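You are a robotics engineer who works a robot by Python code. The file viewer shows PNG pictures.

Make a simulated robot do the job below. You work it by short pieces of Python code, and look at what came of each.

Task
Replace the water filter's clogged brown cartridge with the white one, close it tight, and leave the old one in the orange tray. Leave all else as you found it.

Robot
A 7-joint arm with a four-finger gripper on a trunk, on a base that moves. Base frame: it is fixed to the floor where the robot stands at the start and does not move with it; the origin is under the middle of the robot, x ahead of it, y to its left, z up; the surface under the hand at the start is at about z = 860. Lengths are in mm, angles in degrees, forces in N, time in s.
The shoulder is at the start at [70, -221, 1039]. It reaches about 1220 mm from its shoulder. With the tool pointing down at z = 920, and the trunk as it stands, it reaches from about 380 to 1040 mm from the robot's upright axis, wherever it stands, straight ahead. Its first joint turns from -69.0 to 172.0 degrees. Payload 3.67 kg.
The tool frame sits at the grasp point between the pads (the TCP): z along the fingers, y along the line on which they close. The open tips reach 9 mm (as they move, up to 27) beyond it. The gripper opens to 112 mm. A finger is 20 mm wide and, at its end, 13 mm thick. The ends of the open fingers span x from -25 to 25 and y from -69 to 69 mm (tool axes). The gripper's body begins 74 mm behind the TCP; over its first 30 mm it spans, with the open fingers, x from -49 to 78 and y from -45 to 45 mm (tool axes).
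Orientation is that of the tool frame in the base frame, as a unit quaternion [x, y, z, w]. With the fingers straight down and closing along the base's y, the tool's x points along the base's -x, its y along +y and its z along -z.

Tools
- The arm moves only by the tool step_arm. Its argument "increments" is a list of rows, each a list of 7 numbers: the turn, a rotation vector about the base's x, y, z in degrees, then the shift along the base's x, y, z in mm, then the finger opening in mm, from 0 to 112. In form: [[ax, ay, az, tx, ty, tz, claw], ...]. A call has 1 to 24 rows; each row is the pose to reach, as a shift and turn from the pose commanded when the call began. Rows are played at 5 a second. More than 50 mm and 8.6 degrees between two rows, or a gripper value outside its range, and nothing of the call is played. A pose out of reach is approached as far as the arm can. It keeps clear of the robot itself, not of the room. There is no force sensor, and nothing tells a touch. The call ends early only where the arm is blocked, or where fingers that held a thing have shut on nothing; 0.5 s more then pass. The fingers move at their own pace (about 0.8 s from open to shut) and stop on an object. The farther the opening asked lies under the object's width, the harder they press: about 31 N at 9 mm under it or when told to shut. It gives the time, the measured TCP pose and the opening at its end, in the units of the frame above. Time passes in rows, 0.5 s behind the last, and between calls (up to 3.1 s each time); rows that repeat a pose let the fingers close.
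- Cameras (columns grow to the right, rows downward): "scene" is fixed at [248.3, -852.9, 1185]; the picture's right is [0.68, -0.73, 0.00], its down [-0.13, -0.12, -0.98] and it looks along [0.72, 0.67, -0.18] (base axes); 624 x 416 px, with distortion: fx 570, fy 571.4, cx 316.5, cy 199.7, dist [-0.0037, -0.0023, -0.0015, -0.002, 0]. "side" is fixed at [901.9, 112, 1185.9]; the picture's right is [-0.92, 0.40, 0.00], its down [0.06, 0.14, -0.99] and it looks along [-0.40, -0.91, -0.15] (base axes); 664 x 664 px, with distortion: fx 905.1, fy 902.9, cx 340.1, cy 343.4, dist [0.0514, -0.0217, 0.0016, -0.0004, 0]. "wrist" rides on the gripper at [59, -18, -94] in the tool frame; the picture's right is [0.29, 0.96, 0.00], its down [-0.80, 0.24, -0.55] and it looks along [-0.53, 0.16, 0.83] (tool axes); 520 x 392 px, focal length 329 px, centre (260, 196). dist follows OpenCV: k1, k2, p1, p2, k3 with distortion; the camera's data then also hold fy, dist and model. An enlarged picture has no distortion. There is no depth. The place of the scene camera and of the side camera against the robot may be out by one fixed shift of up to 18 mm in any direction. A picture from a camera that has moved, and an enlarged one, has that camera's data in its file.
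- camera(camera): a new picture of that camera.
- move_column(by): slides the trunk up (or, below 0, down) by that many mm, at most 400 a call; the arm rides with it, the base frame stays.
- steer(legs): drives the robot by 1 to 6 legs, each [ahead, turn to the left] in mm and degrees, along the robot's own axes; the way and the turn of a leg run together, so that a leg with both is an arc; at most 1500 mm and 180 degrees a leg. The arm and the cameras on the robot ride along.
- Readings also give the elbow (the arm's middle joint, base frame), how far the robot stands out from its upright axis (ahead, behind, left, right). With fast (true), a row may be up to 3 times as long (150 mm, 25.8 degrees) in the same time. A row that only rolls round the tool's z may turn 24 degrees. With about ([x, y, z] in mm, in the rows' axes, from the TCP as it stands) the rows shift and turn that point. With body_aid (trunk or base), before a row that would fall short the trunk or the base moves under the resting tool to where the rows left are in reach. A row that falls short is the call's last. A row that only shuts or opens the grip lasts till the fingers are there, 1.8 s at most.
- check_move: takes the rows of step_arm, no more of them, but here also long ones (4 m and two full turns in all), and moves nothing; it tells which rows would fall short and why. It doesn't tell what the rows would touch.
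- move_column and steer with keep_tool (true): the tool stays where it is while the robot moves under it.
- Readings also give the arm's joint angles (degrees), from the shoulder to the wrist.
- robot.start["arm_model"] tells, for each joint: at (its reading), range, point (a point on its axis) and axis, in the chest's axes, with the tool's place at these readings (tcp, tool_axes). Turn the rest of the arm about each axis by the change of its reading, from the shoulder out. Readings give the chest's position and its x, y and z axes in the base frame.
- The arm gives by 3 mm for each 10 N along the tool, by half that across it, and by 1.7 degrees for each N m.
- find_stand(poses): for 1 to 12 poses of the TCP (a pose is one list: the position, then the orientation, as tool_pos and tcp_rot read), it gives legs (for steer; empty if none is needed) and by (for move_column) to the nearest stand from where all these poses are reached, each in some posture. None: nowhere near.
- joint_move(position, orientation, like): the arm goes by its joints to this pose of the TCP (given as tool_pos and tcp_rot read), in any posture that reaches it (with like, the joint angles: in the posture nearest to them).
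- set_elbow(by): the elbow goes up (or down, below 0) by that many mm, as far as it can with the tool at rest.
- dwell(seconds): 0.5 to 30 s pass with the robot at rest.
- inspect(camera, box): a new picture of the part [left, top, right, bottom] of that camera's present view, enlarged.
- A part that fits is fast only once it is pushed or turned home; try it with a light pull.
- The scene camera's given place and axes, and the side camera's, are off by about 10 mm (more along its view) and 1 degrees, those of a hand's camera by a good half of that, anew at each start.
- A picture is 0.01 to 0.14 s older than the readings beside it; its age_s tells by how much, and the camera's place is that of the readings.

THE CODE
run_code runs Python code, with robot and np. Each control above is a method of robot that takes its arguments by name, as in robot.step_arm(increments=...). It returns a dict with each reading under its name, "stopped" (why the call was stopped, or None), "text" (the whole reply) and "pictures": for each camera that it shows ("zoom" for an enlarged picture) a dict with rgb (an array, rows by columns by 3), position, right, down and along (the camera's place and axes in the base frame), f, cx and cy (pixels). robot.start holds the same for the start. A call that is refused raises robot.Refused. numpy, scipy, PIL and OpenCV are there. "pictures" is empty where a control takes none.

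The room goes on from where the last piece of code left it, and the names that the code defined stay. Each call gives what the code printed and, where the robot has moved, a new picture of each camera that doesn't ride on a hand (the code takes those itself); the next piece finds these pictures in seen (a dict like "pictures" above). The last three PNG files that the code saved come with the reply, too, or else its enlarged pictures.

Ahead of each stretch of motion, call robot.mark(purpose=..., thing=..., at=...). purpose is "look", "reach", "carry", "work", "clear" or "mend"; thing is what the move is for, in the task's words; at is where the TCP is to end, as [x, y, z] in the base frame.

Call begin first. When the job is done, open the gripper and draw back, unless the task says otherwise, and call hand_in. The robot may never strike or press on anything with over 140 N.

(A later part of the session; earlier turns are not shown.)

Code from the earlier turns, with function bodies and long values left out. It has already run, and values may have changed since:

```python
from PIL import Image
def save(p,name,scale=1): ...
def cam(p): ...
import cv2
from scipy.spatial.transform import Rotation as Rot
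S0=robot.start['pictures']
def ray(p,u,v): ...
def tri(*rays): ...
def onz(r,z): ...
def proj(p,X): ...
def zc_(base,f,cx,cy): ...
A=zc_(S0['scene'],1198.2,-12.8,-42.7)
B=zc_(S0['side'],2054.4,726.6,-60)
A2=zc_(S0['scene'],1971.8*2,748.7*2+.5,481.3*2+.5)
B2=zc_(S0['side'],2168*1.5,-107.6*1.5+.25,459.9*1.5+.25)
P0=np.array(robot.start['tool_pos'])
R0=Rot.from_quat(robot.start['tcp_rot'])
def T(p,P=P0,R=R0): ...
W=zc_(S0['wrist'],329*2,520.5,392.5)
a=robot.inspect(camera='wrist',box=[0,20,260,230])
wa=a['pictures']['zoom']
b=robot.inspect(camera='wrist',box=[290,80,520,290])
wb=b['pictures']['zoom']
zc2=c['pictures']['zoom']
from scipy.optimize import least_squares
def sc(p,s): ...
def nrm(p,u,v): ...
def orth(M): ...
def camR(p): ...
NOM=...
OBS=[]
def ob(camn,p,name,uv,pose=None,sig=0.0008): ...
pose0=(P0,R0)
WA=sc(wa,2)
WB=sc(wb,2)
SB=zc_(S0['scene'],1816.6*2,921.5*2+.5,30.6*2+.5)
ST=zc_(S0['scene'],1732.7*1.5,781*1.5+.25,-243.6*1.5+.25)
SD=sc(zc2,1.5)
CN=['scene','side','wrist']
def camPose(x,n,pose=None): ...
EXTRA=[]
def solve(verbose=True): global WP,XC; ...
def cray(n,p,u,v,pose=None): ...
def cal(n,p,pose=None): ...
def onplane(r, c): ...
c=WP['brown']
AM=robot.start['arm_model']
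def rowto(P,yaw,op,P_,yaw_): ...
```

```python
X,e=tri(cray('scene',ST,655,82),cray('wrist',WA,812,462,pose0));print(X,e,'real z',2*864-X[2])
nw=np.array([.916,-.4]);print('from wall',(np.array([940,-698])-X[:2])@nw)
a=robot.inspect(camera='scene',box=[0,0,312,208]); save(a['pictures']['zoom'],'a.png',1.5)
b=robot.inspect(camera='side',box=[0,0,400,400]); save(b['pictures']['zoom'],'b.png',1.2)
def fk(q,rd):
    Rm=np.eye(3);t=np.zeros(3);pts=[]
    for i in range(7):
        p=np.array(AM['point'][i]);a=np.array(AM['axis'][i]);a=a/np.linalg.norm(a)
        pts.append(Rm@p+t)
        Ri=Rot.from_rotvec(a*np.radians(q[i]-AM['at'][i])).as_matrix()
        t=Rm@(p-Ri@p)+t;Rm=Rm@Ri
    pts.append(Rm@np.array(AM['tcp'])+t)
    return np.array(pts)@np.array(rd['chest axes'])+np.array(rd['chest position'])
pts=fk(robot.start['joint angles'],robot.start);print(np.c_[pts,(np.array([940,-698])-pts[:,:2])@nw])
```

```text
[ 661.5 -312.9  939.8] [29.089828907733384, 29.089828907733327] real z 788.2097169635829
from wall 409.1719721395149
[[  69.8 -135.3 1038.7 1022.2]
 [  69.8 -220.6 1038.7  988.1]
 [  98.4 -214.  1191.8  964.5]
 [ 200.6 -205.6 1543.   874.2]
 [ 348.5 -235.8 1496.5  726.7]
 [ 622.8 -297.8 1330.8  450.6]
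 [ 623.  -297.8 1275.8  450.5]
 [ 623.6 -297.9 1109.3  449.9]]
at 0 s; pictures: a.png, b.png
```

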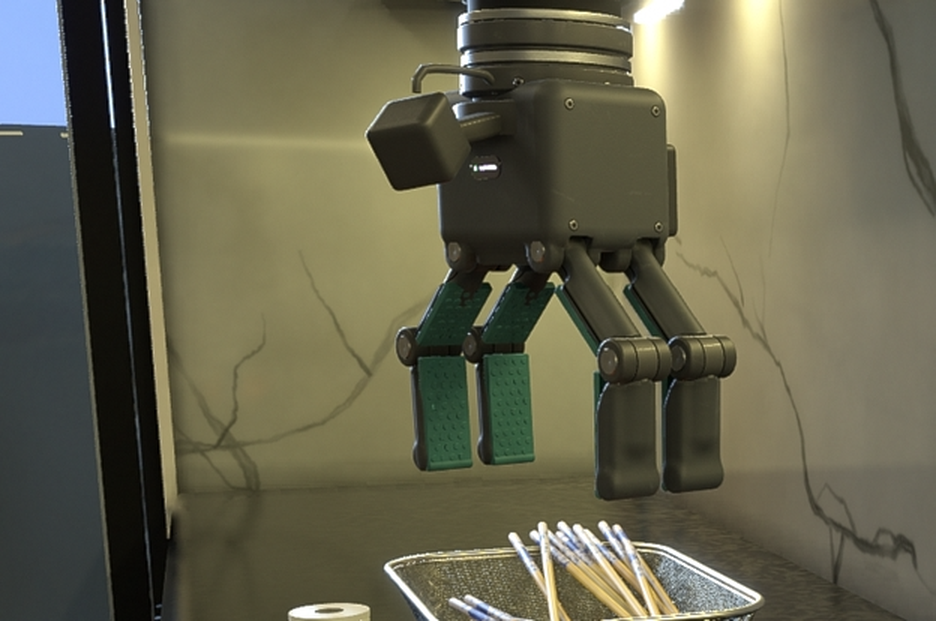

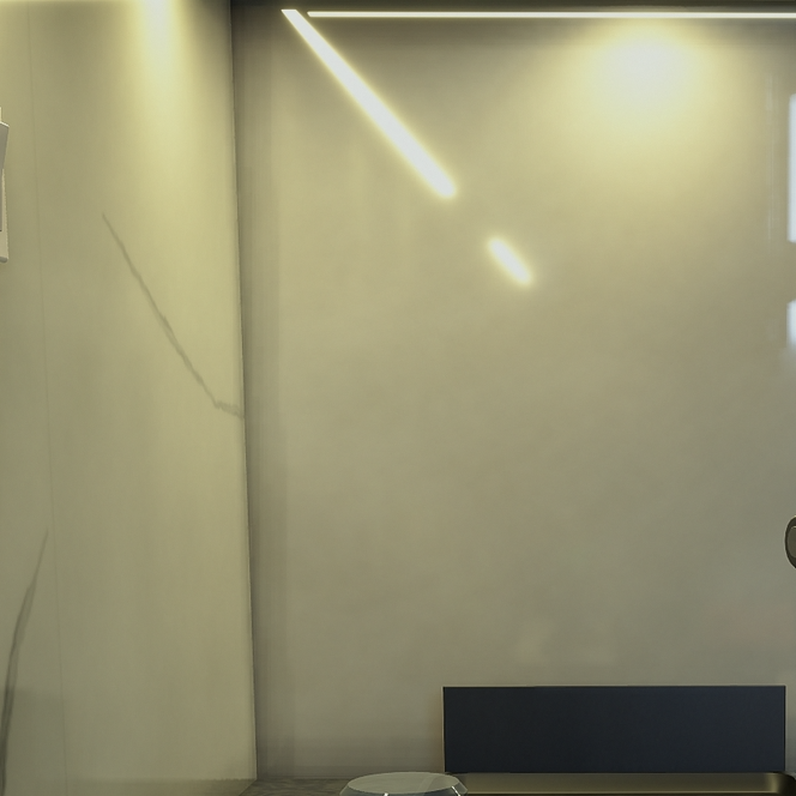

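```python
def plane(r1,r2):
    n=np.cross(r1[1],r2[1]);n/=np.linalg.norm(n);return n,n@r1[0]
p1=plane(cray('scene',ST,655,82),cray('scene',ST,925,560));p2=plane(cray('wrist',WA,812,462,pose0),cray('wrist',WA,175,3,pose0))
d=np.cross(p1[0],p2[0]);d/=np.linalg.norm(d);print(d*100)
X=np.linalg.solve(np.array([p1[0],p2[0],d]),[p1[1],p2[1],d@WP['brown']]);print(X,2*864-X[2],(np.array([940,-698])-X[:2])@nw)
o,dd=cray('wrist',WA,812,462,pose0);print('strip end',o+dd*(p1[1]-p1[0]@o)/(p1[0]@dd))
SA=sc(a['pictures']['zoom'],1.5)
far=onz(cray('scene',SA,380,487),864);print('far wall',far)
print('cab front lower edge at the far wall');o,dd=cray('scene',SA,385,7);t=np.array([.4,.916,0]);Y=o+dd*((far-o)@t)/(dd@t);print(Y,(np.array([940,-698])-Y[:2])@nw)
SB2=sc(b['pictures']['zoom'],1.2)
far=onz(cray('side',SB2,258,779),864);print(far,onplane(cray('side',SB2,232,3),far))
```

```text
[-11.2  61.8  77.8]
[1551.1  734.   111.1] 1616.8940382937133 13.020159848234549
strip end [ 1747.   -345.7 -1247.2]
far wall [1480.6 1416.7  864. ]
cab front lower edge at the far wall
[1520.  1399.4 1530.4] 307.6608540937708
[  578.4 -1510.8   864. ] [  -0.9 1529.4]
at 0 s; pictures: none, as the robot has not moved
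```

```python
CMD={'P':P0.copy(),'yaw':0.0,'op':112.0}
LOG=[]
def pose(r): return (np.array(r['tool_pos'],float),Rot.from_quat(r['tcp_rot']))
def show(r):
    P,R=pose(r);E=(R*R0.inv()*Rot.from_euler('z',-CMD['yaw'],degrees=True)).as_rotvec(degrees=True)
    print('t',r['time'],'pos',P,'cmd',CMD['P'],'yaw',round(CMD['yaw'],1),'roterr',np.round(E,2).tolist(),'open',r['opening'],'q',r['joint angles'],'chest',r['chest position'],'stopped',r['stopped'])
def play(W_):
    # W_: absolute rows [x,y,z,yaw,op]
    rows=[[0,0,float(w[3]-CMD['yaw']),*[float(v) for v in (np.array(w[:3])-CMD['P'])],float(w[4])] for w in W_]
    r=robot.step_arm(increments=rows)
    w=W_[-1];CMD.update(P=np.array(w[:3],float),yaw=float(w[3]),op=float(w[4]));LOG.append(r);show(r)
    if r['stopped']: print(r['text'])
    return r
def prof(n,ramp=3):
    v=np.minimum(1,np.minimum(np.arange(1,n+1),np.arange(n,0,-1))/ramp);return np.cumsum(v)/v.sum()
def line(P,yaw=None,op=None,n=6,ramp=3,frm=None):
    a=np.r_[CMD['P'],CMD['yaw'],CMD['op']] if frm is None else np.array(frm,float)
    b=np.r_[P,a[3] if yaw is None else yaw,a[4] if op is None else op]
    return [a+(b-a)*s for s in prof(n,ramp)]
robot.mark(purpose='reach',thing="water filter's bowl over the brown cartridge",at=[736,-553,1008])
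Wp=line([736.2,-552.6,1068],-175,82,n=23)
for w,s in zip(Wp,prof(23)): w[2]=1108-40*s**2
r=play(Wp);print(r['pictures'].keys());print(r['text'])
r1=r;w1=robot.camera(camera='wrist')['pictures']['wrist'];save(w1,'a.png',2)
```

```text
t 5.2 pos [ 735.5 -551.  1068.8] cmd [ 736.2 -552.6 1068. ] yaw -175.0 roterr [0.23, 0.01, -0.07] open 82.2 q [133.7, -9.2, -57.1, 85.4, 43.5, -76.0, 118.0] chest [-0.1, 0.8, 1038.2] stopped None
dict_keys([])
time: 5.2
tool_pos: [735.5, -551.0, 1068.8]
tcp_rot: [0.999, 0.043, 0.0, -0.002]
opening: 82.2
joint angles: [133.7, -9.2, -57.1, 85.4, 43.5, -76.0, 118.0]
elbow: [458.2, -168.0, 1380.9]
joints allow a turn about the tool's z of: [60.0, -360.0]
trunk travel left (down, up): [-487.0, 353.0]
robot x, y, heading: [1.0, -0.0, -0.0]
stands out: [821.0, 280.0, 300.0, 615.0]
chest position: [-0.1, 0.8, 1038.2]
chest axes: [[1.0, 0.0, -0.0001], [0.0, 1.0, 0.0001], [0.0001, -0.0001, 1.0]]
at 5 s; pictures: scene, side, a.png
```

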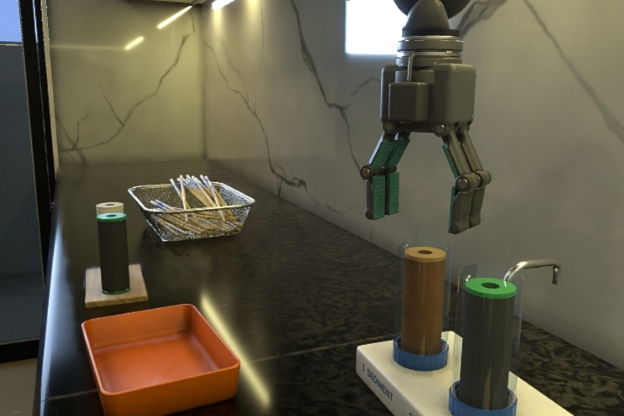

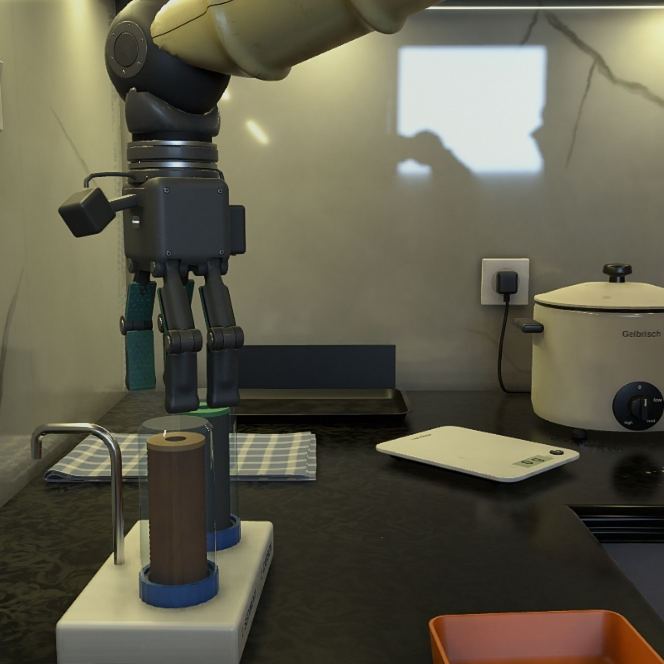

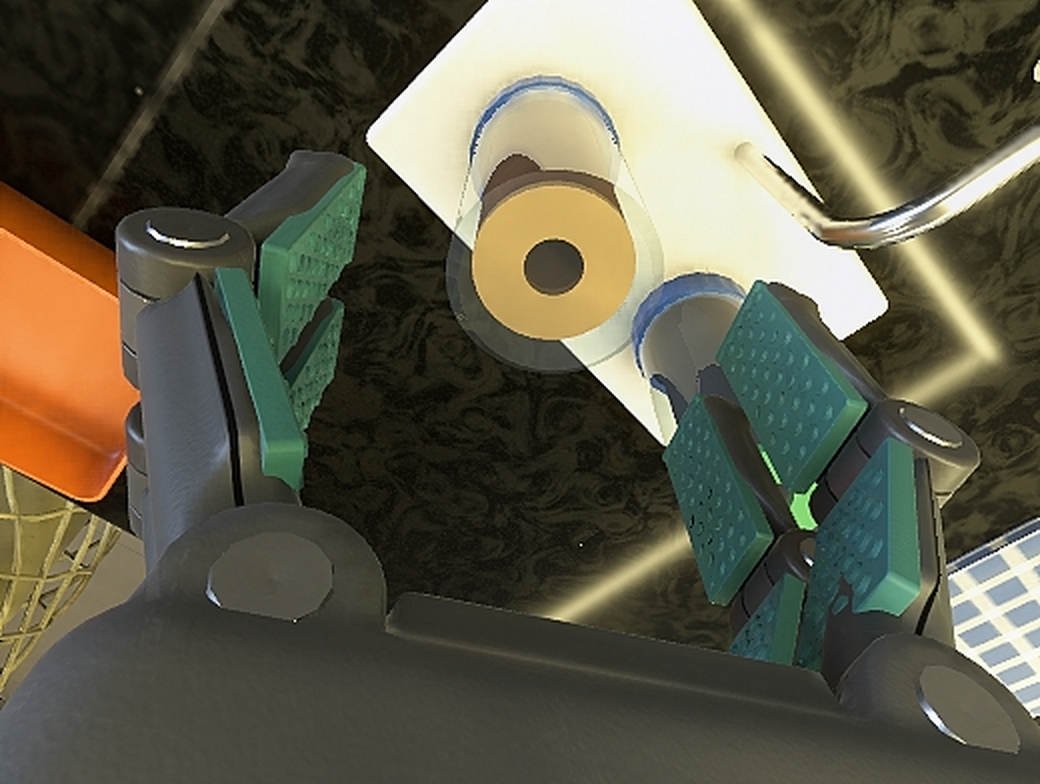

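```python
pose1=pose(r1)
print(proj(cal('wrist',sc(w1,2),pose1),WP['brown']), onz(cray('wrist',sc(w1,2),553.5,266,pose1),1016.3))
a=robot.inspect(camera='scene',box=[320,110,530,270]); za=a['pictures']['zoom']; save(za,'a.png',2); A3=sc(za,2)
b=robot.inspect(camera='side',box=[70,170,330,430]); zb=b['pictures']['zoom']; save(zb,'b.png',1.5); B3=sc(zb,1.5)
c=robot.inspect(camera='wrist',box=[160,30,400,230]); zw=c['pictures']['zoom']; save(zw,'c.png',2); W3=sc(zw,2)
print(pose1[1].inv().apply(w1['position']-pose1[0]))
```

```text
[[540.  272.9]] [ 739.3 -555.1 1016.3]
[ 60.3 -19.  -93.8]
at 5 s; pictures: a.png, b.png, c.png
```

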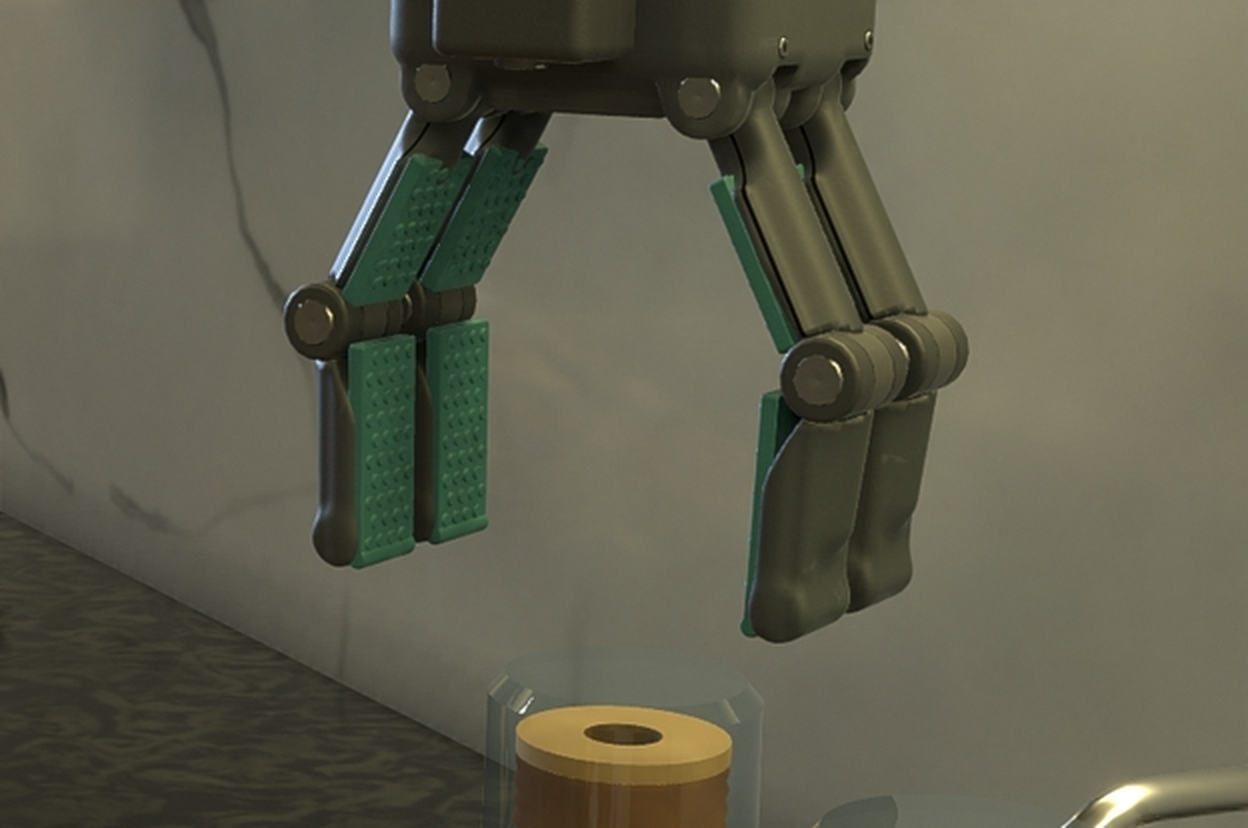

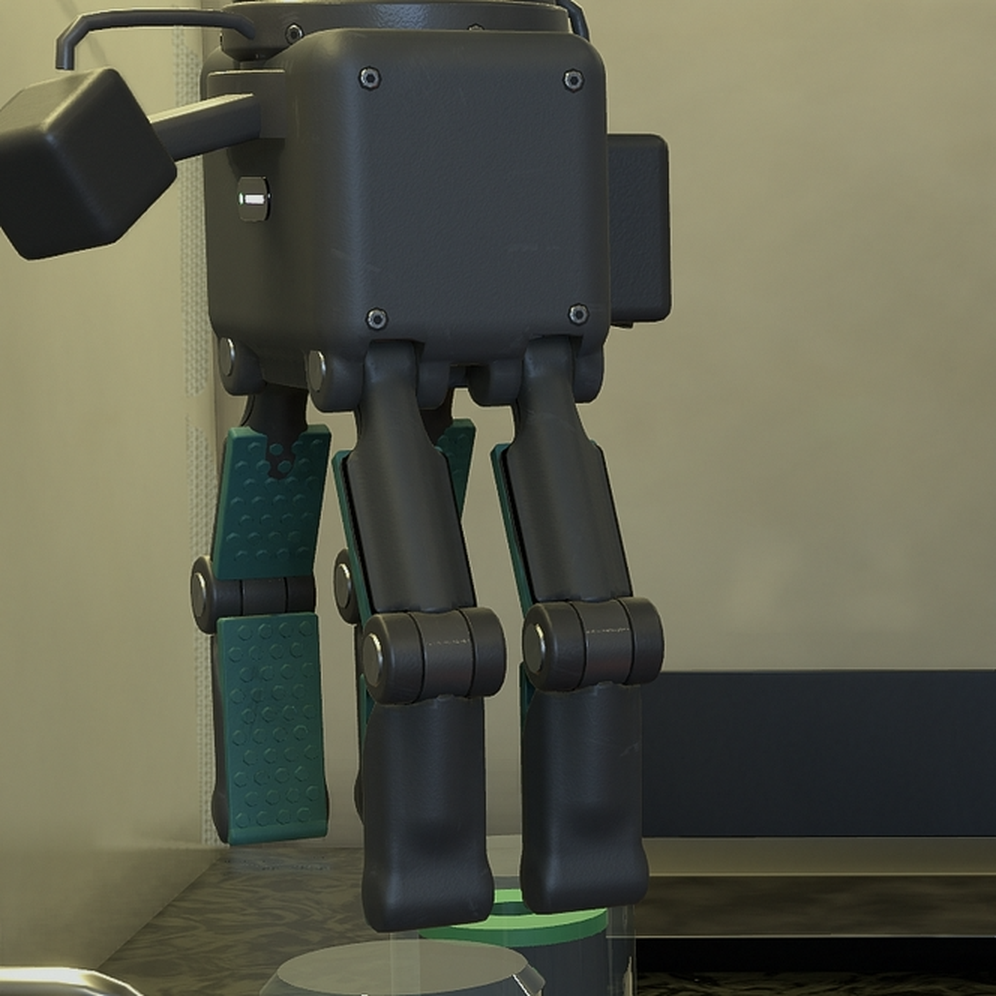

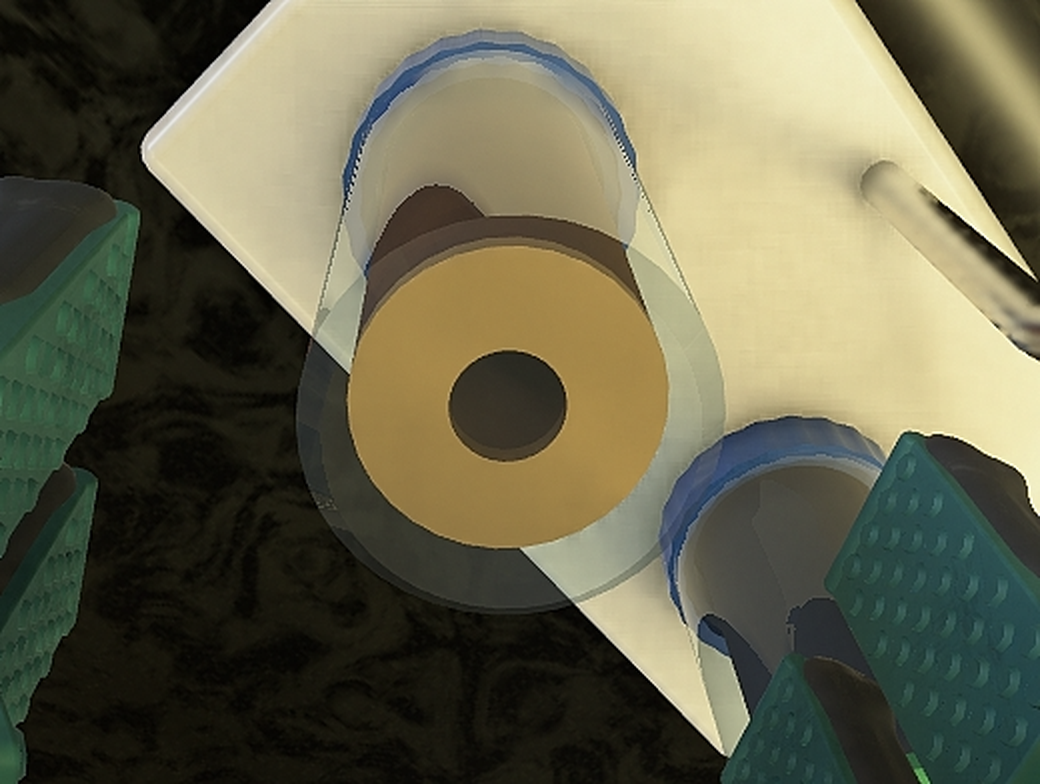

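```python
def bestpose(r,w=None):
    P,R=pose(r);L=[P,fk(r['joint angles'],r)[-1]]
    if w is not None: L.append(w['position']-R.apply([59,-18,-94]))
    print('pose cands',np.array(L).round(1).tolist())
bestpose(robot.start,S0['wrist']);bestpose(r1,w1)
OPS={id(pose0):112.2,id(pose1):82.2}
def feats(n,c_,ps,d,sig):
    for k,l in d.items():
        for sx,sy,u,v in l: ob(n,c_,(k,sx,sy),(u,v),ps,sig*(1.5 if k=='pad' else 1))
feats('scene',A2,pose0,{'scr':[(1,-1,633,105),(-1,-1,830,111)],'pin':[(1,1,357,168),(1,-1,550,167)],'kn':[(1,1,241,386),(1,-1,715,420)]},.0005)
feats('side',B2,pose0,{'scr':[(-1,1,508,122),(1,1,740,126)],'pin':[(-1,-1,187,199),(-1,1,402,196)],'kn':[(-1,-1,53,434),(-1,1,583,499)]},.0005)
feats('scene',A3,pose1,{'scr':[(-1,1,784,46),(1,1,869,39)],'pin':[(-1,-1,432,82),(-1,1,699,97)],'kn':[(-1,-1,313,321),(-1,1,817,379)],'pad':[(-25,-1,358,568),(-5,-1,414,550),(5,-1,437,544),(25,-1,487,528)]},.0005)
feats('side',B3,pose1,{'scr':[(1,-1,377,319),(-1,-1,578,314)],'pin':[(1,1,225,357),(1,-1,317,373)],'kn':[(1,1,197,594),(1,-1,372,659)],'pad':[(25,1,230,843),(5,1,327,836)]},.0005)
W1=sc(w1,2)
feats('wrist',W1,pose1,{'pin':[(1,-1,270,576),(1,1,968,707)],'kn':[(1,-1,187,229),(1,1,931,424)]},.004)
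feats('wrist',W3,pose1,{'pad':[(25,-1,140,207),(5,-1,110,396),(-5,-1,97,475),(-25,-1,77,625),(25,1,903,433),(5,1,825,585),(-5,1,790,653)]},.003)
ob('wrist',W3,'brown',(507.5,406),pose1,.0012);ob('scene',A3,'brown',(623,733.5),None,.0005)
ob('wrist',W3,'cornerFL',(146,152),pose1,.003);ob('scene',A,'cornerFL',(75,266),None,.002);ob('side',B,'cornerFL',(495,576),None,.002)
ob('wrist',W3,'tapbase',(884,183),pose1,.003);ob('side',B,'tapbase',(229,437),None,.001)
def solve(verbose=True):
    global XC,WP,DP,GP
    names=sorted({o[1] for o in OBS if isinstance(o[1],str)})
    pids=list(dict.fromkeys(id(o[3]) for o in OBS if o[3] is not None))
    g0=np.array([20,30,-90, 29,21,-78, 28,9,50, 25,5,0.]);gs=np.array([9]*9+[.4,.4,.4])
    n1=21+12;n2=n1+4*len(pids)
    x0=np.zeros(n2+3*len(names));x0[:21]=XC[:21];x0[21:n1]=g0
    for k,nm in enumerate(names):
        rs=[]
        for c,n,xy,ps,s in OBS:
            if n==nm:
                o,R=camPose(x0,c,ps);d=R@np.r_[xy,1];rs.append((o,d/np.linalg.norm(d)))
        x0[n2+3*k:n2+3*k+3]=tri(*rs)[0]
    def res(x):
        r=[];g=x[21:n1]
        for c,n,xy,ps,s in OBS:
            if ps is not None:
                j=n1+4*pids.index(id(ps));op=OPS.get(id(ps),0);tz=9+x[j+3];ps=(ps[0]+x[j:j+3],ps[1])
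            if isinstance(n,str): k=names.index(n);X=x[n2+3*k:n2+3*k+3]
            else:
                sx,sy=np.sign(n[1]),np.sign(n[2])
                p={'scr':(g[0],g[1],g[2]),'pin':(g[3],g[4],g[5]),'kn':(g[6],op/2+g[7],tz-g[8]),'pad':(g[9] if abs(n[1])>10 else g[10],op/2+g[11],tz)}[n[0]]
                X=ps[0]+ps[1].apply([sx*p[0],sy*p[1],p[2]])
            o,R=camPose(x,c,ps);q=R.T@(X-o);r+=list((q[:2]/q[2]-xy)/s)
        r+=list(x[:21]/np.array([7,7,14,.7,.7,.7]*2+[4,4,10,.5,.5,.5]+[8,8,8]))+list((g-g0)/gs)
        for i,pid in enumerate(pids): r+=list(x[n1+4*i:n1+4*i+4]/np.array([.8,.8,.8,.5 if i==0 else 30]))
        W_={nm:x[n2+3*k:n2+3*k+3] for k,nm in enumerate(names)}
        for f in EXTRA: r+=list(np.atleast_1d(f(W_)))
        return np.array(r)
    s=least_squares(res,x0,loss='soft_l1',f_scale=2);XC=s.x
    sd=np.sqrt(np.diag(np.linalg.inv(s.jac.T@s.jac)))
    WP={nm:XC[n2+3*k:n2+3*k+3] for k,nm in enumerate(names)};DP=XC[n1:n2].reshape(-1,4);GP=XC[21:n1]
    np.set_printoptions(precision=2,suppress=True)
    print(XC[:18].reshape(3,6),XC[18:21],'\n',GP,'\n',DP)
    np.set_printoptions(precision=1,suppress=True)
    for k,nm in enumerate(names): print(nm,WP[nm],sd[n2+3*k:n2+3*k+3])
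    for o,r in zip(OBS,s.fun[:2*len(OBS)].reshape(-1,2)):
        if np.abs(r).max()>1.8: print('res',o[0],o[1],r)
solve()
```

```text
pose cands [[623.9, -300.0, 1108.0], [623.6, -297.9, 1109.3], [622.4, -298.2, 1108.7]]
pose cands [[735.5, -551.0, 1068.8], [736.0, -549.1, 1069.1], [736.7, -549.9, 1068.6]]
[[ -2.25   2.99  -6.24  -0.74  -0.05  -0.42]
 [ -3.68  -1.33  13.18   0.36   0.77   0.21]
 [ -3.24   2.36 -14.79   0.2   -0.77   0.29]] [-1.3  -5.6  -2.31] 
 [ 18.86  40.31 -86.81  26.32  27.99 -77.39  26.38  12.48  49.27  24.93
   4.91   0.19] 
 [[ 0.56  0.17  0.11  0.02]
 [-0.55 -0.11 -0.09 11.47]]
boardL [594.4 -70.6 870.9] [1.1 2.  1.5]
boardR [ 673.5 -109.5  871. ] [1.2 1.9 1.5]
brown [ 738.1 -555.3 1016. ] [0.7 0.8 0.9]
cornerFL [ 716.9 -486.   895.3] [1.1 1.  1.4]
green [ 688.4 -652.7 1016.2] [1.  1.1 0.9]
one [ 704.8 -504.   880.1] [0.9 1.  1.3]
tapbase [ 768.1 -632.2  896.5] [1.  1.5 1.5]
tip [ 825.9 -661.3  984.8] [1.1 1.2 1. ]
trayFR [ 652.8 -251.2  900.5] [1.5 1.6 1.5]
trayNL [ 466.8 -385.3  900.5] [1.8 2.1 1.3]
trayNR [ 589.  -429.6  900.5] [1.7 2.2 1.3]
at 5 s; pictures: none, as the robot has not moved
```

```python
robot.mark(purpose='reach',thing="water filter's bowl over the brown cartridge",at=[738.8,-556.2,1008])
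r=play(line([738.8,-556.2,1008],op=74,n=6));r2=r
w2=robot.camera(camera='wrist')['pictures']['wrist'];save(w2,'a.png',2);bestpose(r2,w2)
b=robot.inspect(camera='side',box=[125,510,245,630]); ring0=b['pictures']['zoom']
c=robot.inspect(camera='scene',box=[375,310,479,380]); ring0s=c['pictures']['zoom']
b=robot.inspect(camera='side',box=[70,370,330,630]); save(b['pictures']['zoom'],'b.png',1.2)
```

```text
t 6.8 pos [ 740.4 -555.6 1009.3] cmd [ 738.8 -556.2 1008. ] yaw -175.0 roterr [-0.11, -0.12, 0.04] open 72.8 q [130.8, -8.6, -55.6, 87.9, 46.1, -71.0, 116.2] chest [0.0, 0.6, 1038.2] stopped None
pose cands [[740.4, -555.6, 1009.3], [738.6, -554.9, 1008.9], [740.5, -554.5, 1009.7]]
at 7 s; pictures: scene, side, a.png, b.png
```

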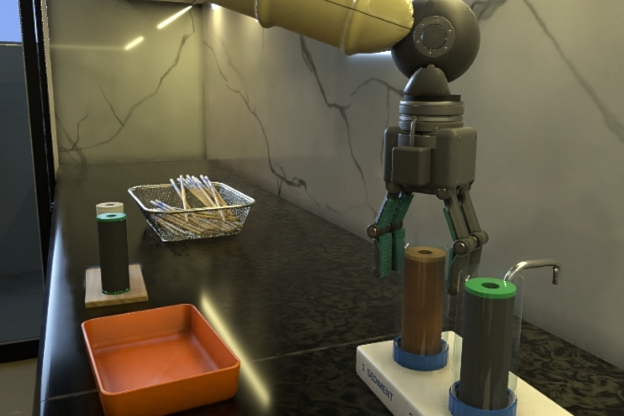

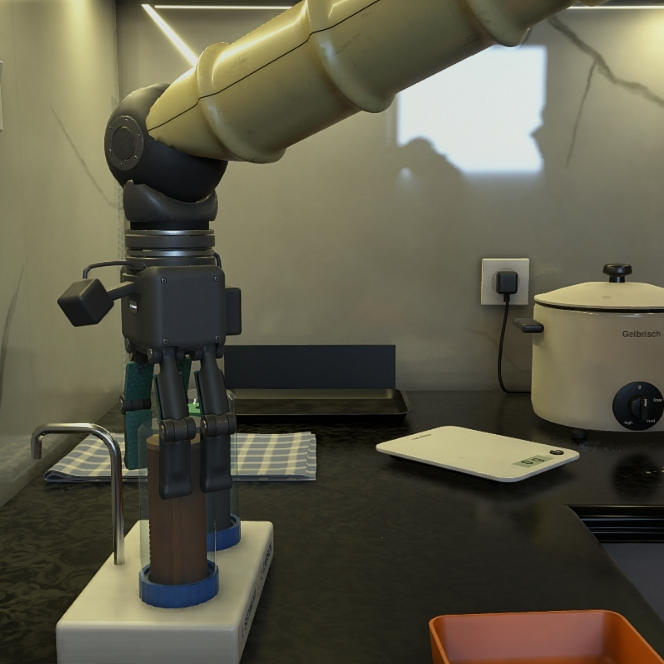

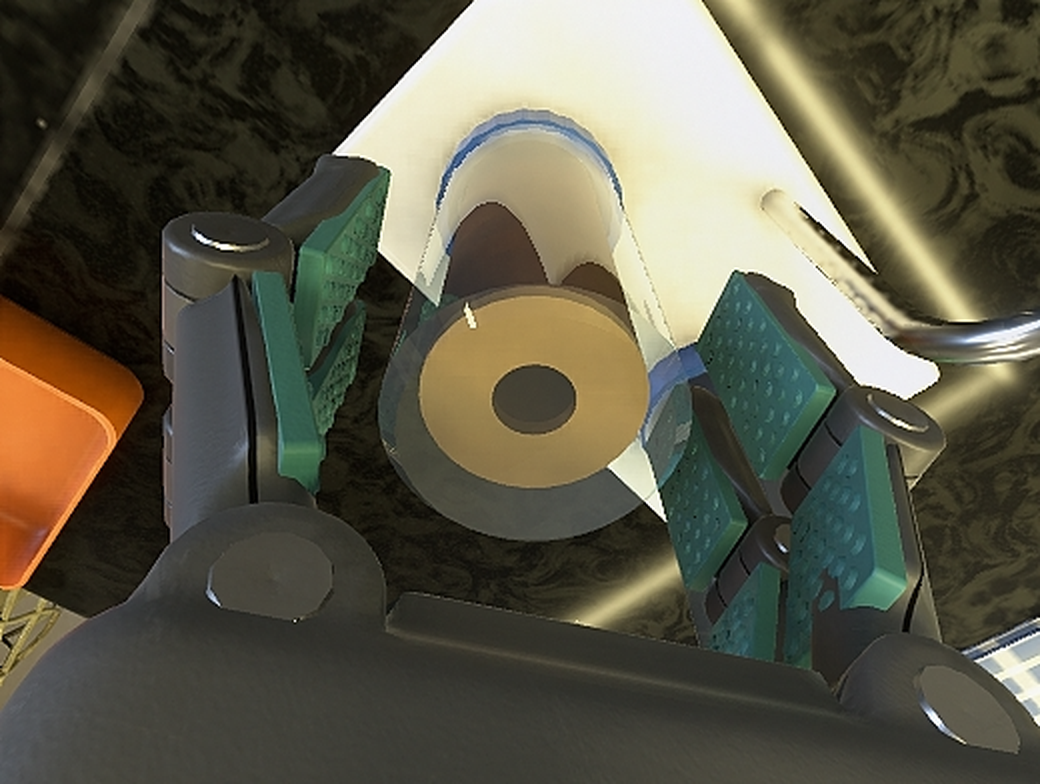

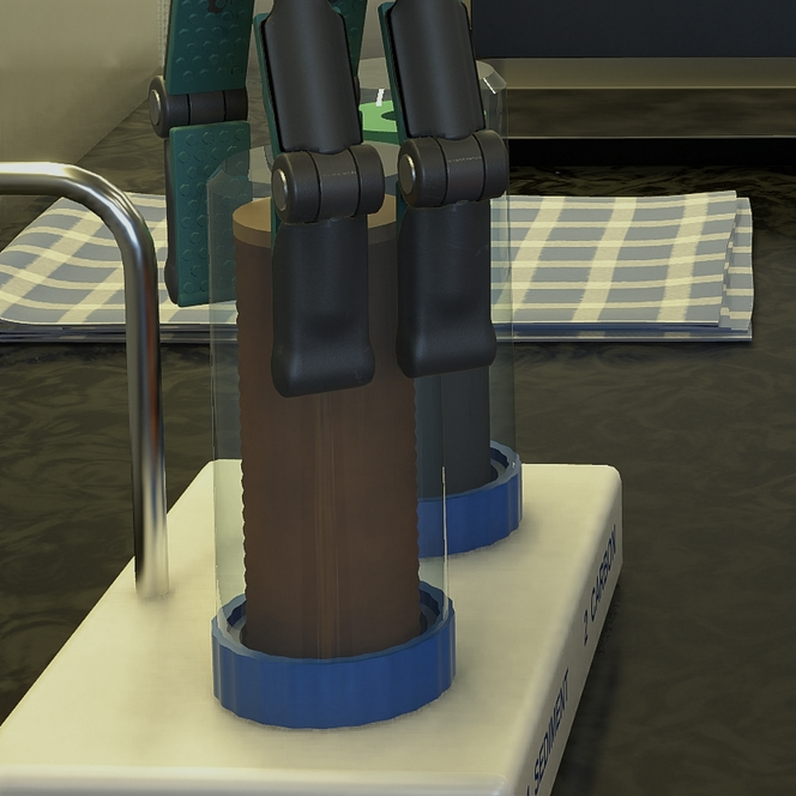

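```python
pose2=pose(r2);W2=sc(w2,2)
ID=(np.zeros(3),Rot.identity())
for z in(-6,-7,-8): print(onz(cray('wrist',W2,533.5,399,ID),z))
def overlay(n,p,ps,circs,name,s=2,pts=()):
    c_=cal(n,sc(p,s),ps);im=cv2.resize(np.asarray(p['rgb']).astype(np.uint8),None,fx=s,fy=s,interpolation=cv2.INTER_CUBIC).copy()
    t=np.linspace(0,2*np.pi,72,endpoint=False)
    for c,rad in circs:
        for u,v in proj(c_,np.array(c)+rad*np.c_[np.cos(t),np.sin(t),0*t]): cv2.circle(im,(int(round(u)),int(round(v))),1,(255,0,0),-1)
    for X in pts:
        u,v=proj(c_,X)[0];cv2.drawMarker(im,(int(round(u)),int(round(v))),(255,0,255),cv2.MARKER_CROSS,12,1)
    Image.fromarray(im).save(name)
def gpts(ps): return [ps[0]+ps[1].apply([sx*GP[i],sy*GP[i+1],GP[i+2]]) for i in(0,3) for sx in(1,-1) for sy in(1,-1)]
c=WP['brown']
b=robot.inspect(camera='side',box=[70,270,290,490]);overlay('side',b['pictures']['zoom'],None,[(c,21.2),([c[0],c[1],1022],27)],'a.png',1.5,gpts(pose2))
b=robot.inspect(camera='scene',box=[340,160,520,280]);overlay('scene',b['pictures']['zoom'],None,[(c,21.2),([c[0],c[1],1022],27)],'b.png',2,gpts(pose2))
```

```text
[-0.4 -0.3 -6. ]
[ 0.2 -0.5 -7. ]
[ 0.9 -0.7 -8. ]
at 7 s; pictures: a.png, b.png
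```

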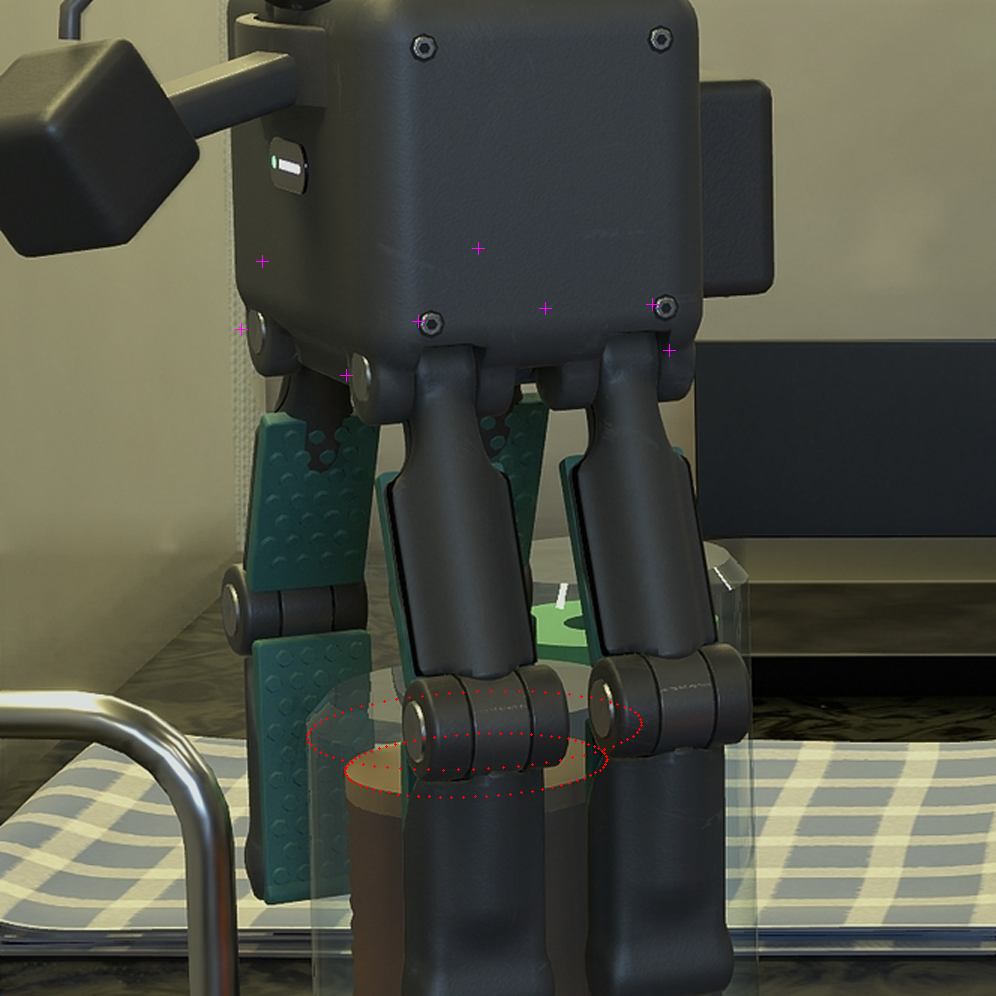

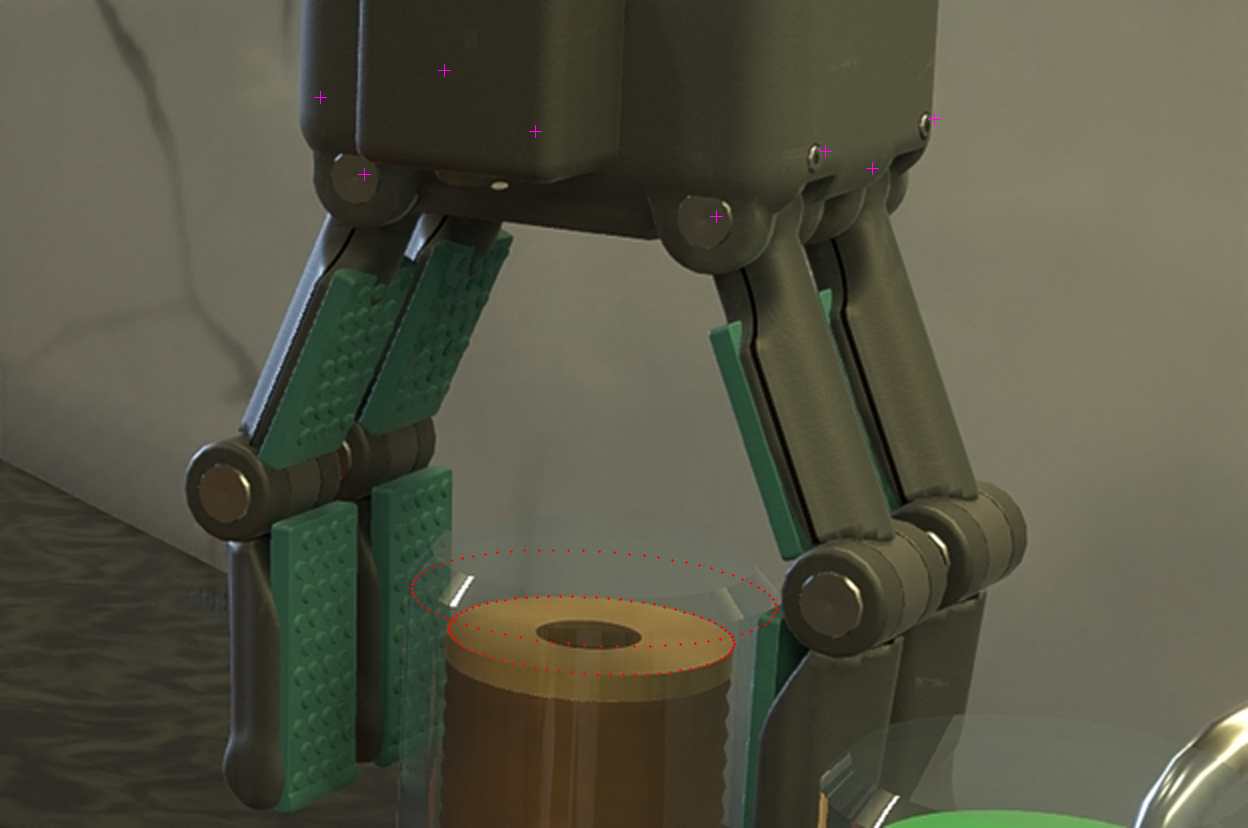

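```python
C=np.array([738.6,-556.0])
robot.mark(purpose='work',thing="unscrew the water filter's bowl",at=[*C,1008])
Wp=[np.r_[CMD['P'],CMD['yaw'],40]]
Wp+=line([*C,1008.2],-147,40,n=5,ramp=2,frm=Wp[-1])
r=play(Wp)
def ringpics():
    b=robot.inspect(camera='side',box=[125,510,245,630])['pictures']['zoom']
    Image.fromarray(np.hstack([ring0['rgb'],b['rgb']]).astype(np.uint8)).save('a.png')
    w=robot.camera(camera='wrist')['pictures']['wrist'];save(w,'b.png',2)
    return b,w
rg1,w3=ringpics()
```

```text
t 8.6 pos [ 739.7 -555.8 1010. ] cmd [ 738.6 -556.  1008.2] yaw -147.0 roterr [-0.08, -0.14, -0.12] open 54.0 q [133.9, -6.3, -50.8, 88.0, 40.9, -68.1, 91.7] chest [0.5, -1.2, 1039.6] stopped None
at 9 s; pictures: scene, side, a.png, b.png
```

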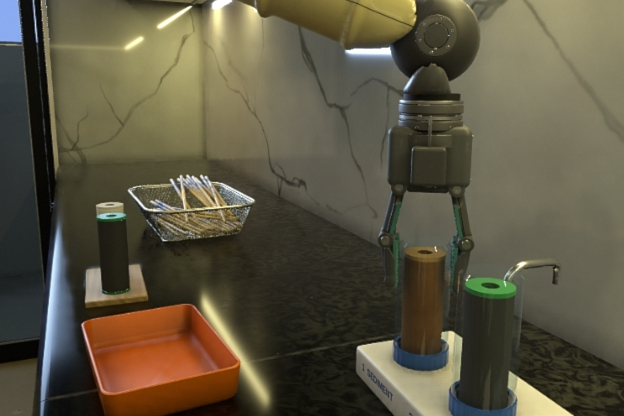

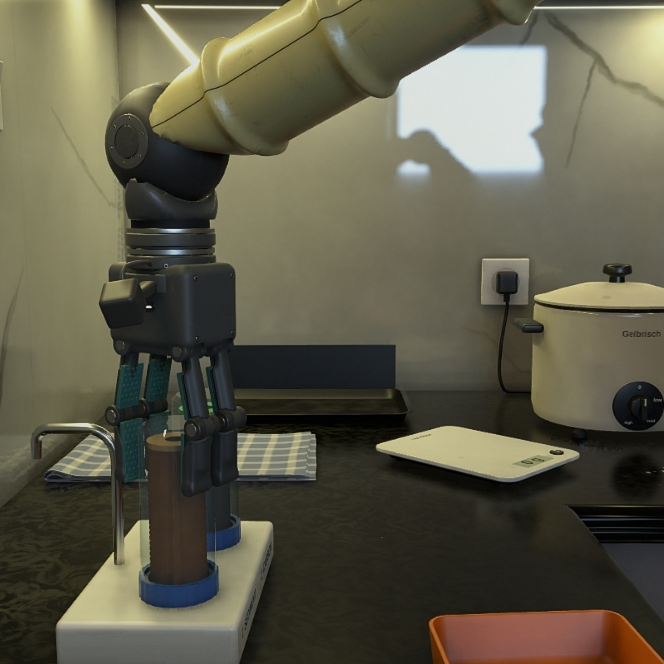

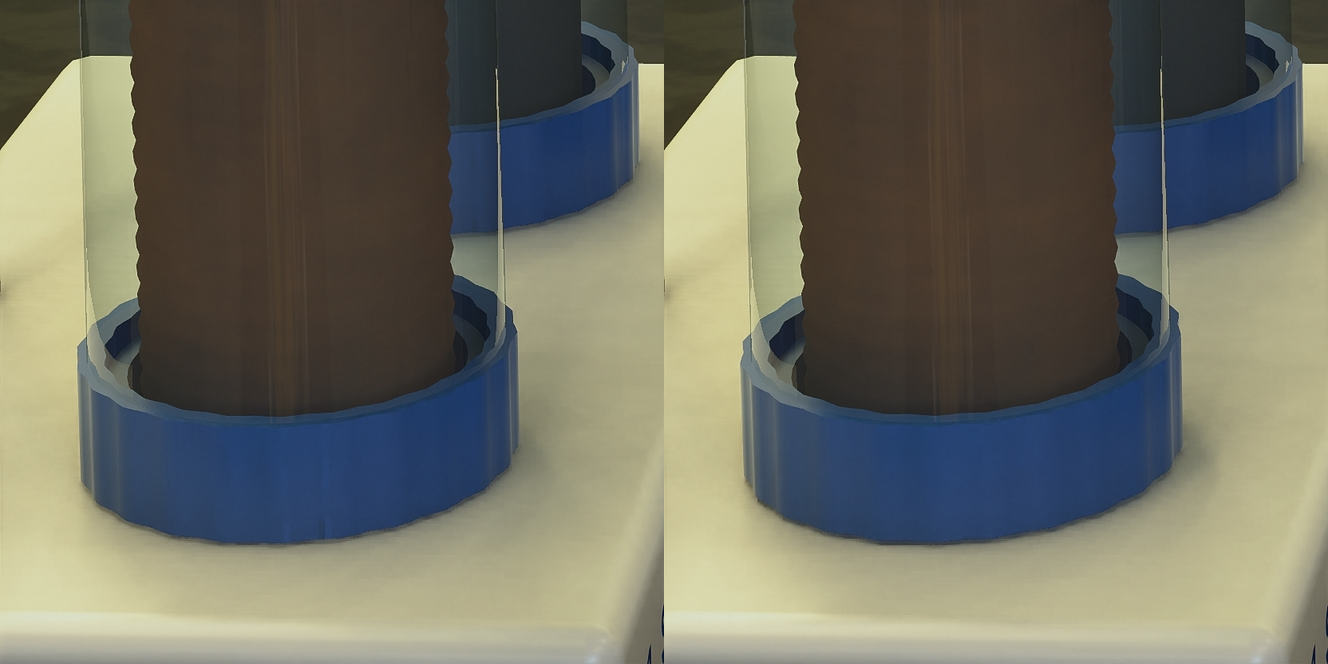

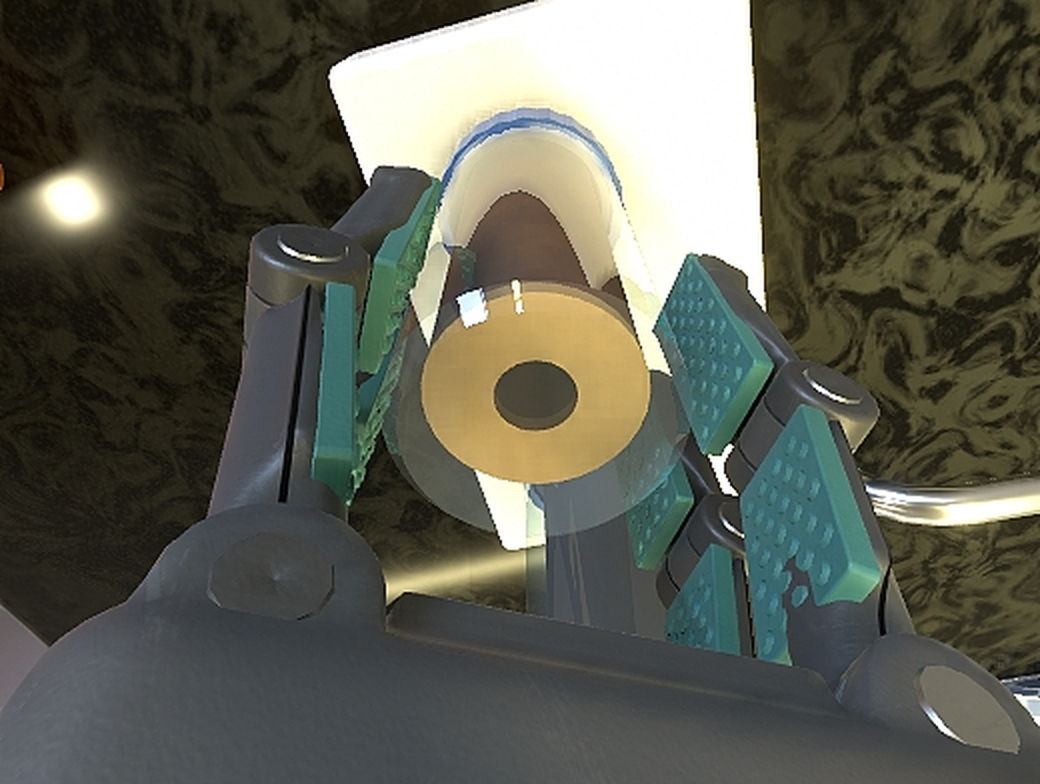

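```python
def ringedge(p):
    im=np.asarray(p['rgb']).astype(float);s=(im[...,2]-im[...,0])/(im.sum(-1)+1)
    out=[]
    for u in range(120,440):
        col=s[:600,u];idx=np.where(col>0.15)[0]
        out.append(idx.max() if len(idx) else np.nan)
    return np.array(out)
e0=ringedge(ring0)
def rise(p): return float(np.nanmean(e0-ringedge(p))/7.35)
print('rise',rise(rg1))
Wp=line([*C,1010.5],-27,n=8,ramp=2)
print(robot.check_move(increments=[[0,0,w[3]-CMD['yaw'],0,0,w[2]-CMD['P'][2],40] for w in Wp])['text'])
try: r=play(Wp)
except robot.Refused as e:
    print('refused',e); r=play(line([*C,1010.5],-27,n=15,ramp=2))
rg2,w4=ringpics();print('rise',rise(rg2));print(r['text'])
```

```text
rise 0.07227891156462585
every row is in reach
t 10.5 pos [ 738.2 -556.4 1011. ] cmd [ 738.6 -556.  1010.5] yaw -27.0 roterr [-0.28, -0.17, 0.04] open 54.0 q [147.6, 10.4, -26.9, 88.1, 6.9, -58.4, -4.6] chest [0.4, -0.4, 1038.6] stopped None
rise 1.0170068027210883
time: 10.5
tool_pos: [738.2, -556.4, 1011.0]
tcp_rot: [0.233, 0.972, -0.002, 0.002]
opening: 54.0
joint angles: [147.6, 10.4, -26.9, 88.1, 6.9, -58.4, -4.6]
elbow: [371.9, -333.0, 1449.4]
joints allow a turn about the tool's z of: [210.0, -210.0]
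trunk travel left (down, up): [-487.0, 353.0]
robot x, y, heading: [1.0, -0.0, -0.0]
stands out: [805.0, 280.0, 300.0, 619.0]
chest position: [0.4, -0.4, 1038.6]
chest axes: [[1.0, 0.0002, -0.0004], [-0.0002, 1.0, 0.0008], [0.0004, -0.0008, 1.0]]
at 10 s; pictures: scene, side, a.png, b.png
```

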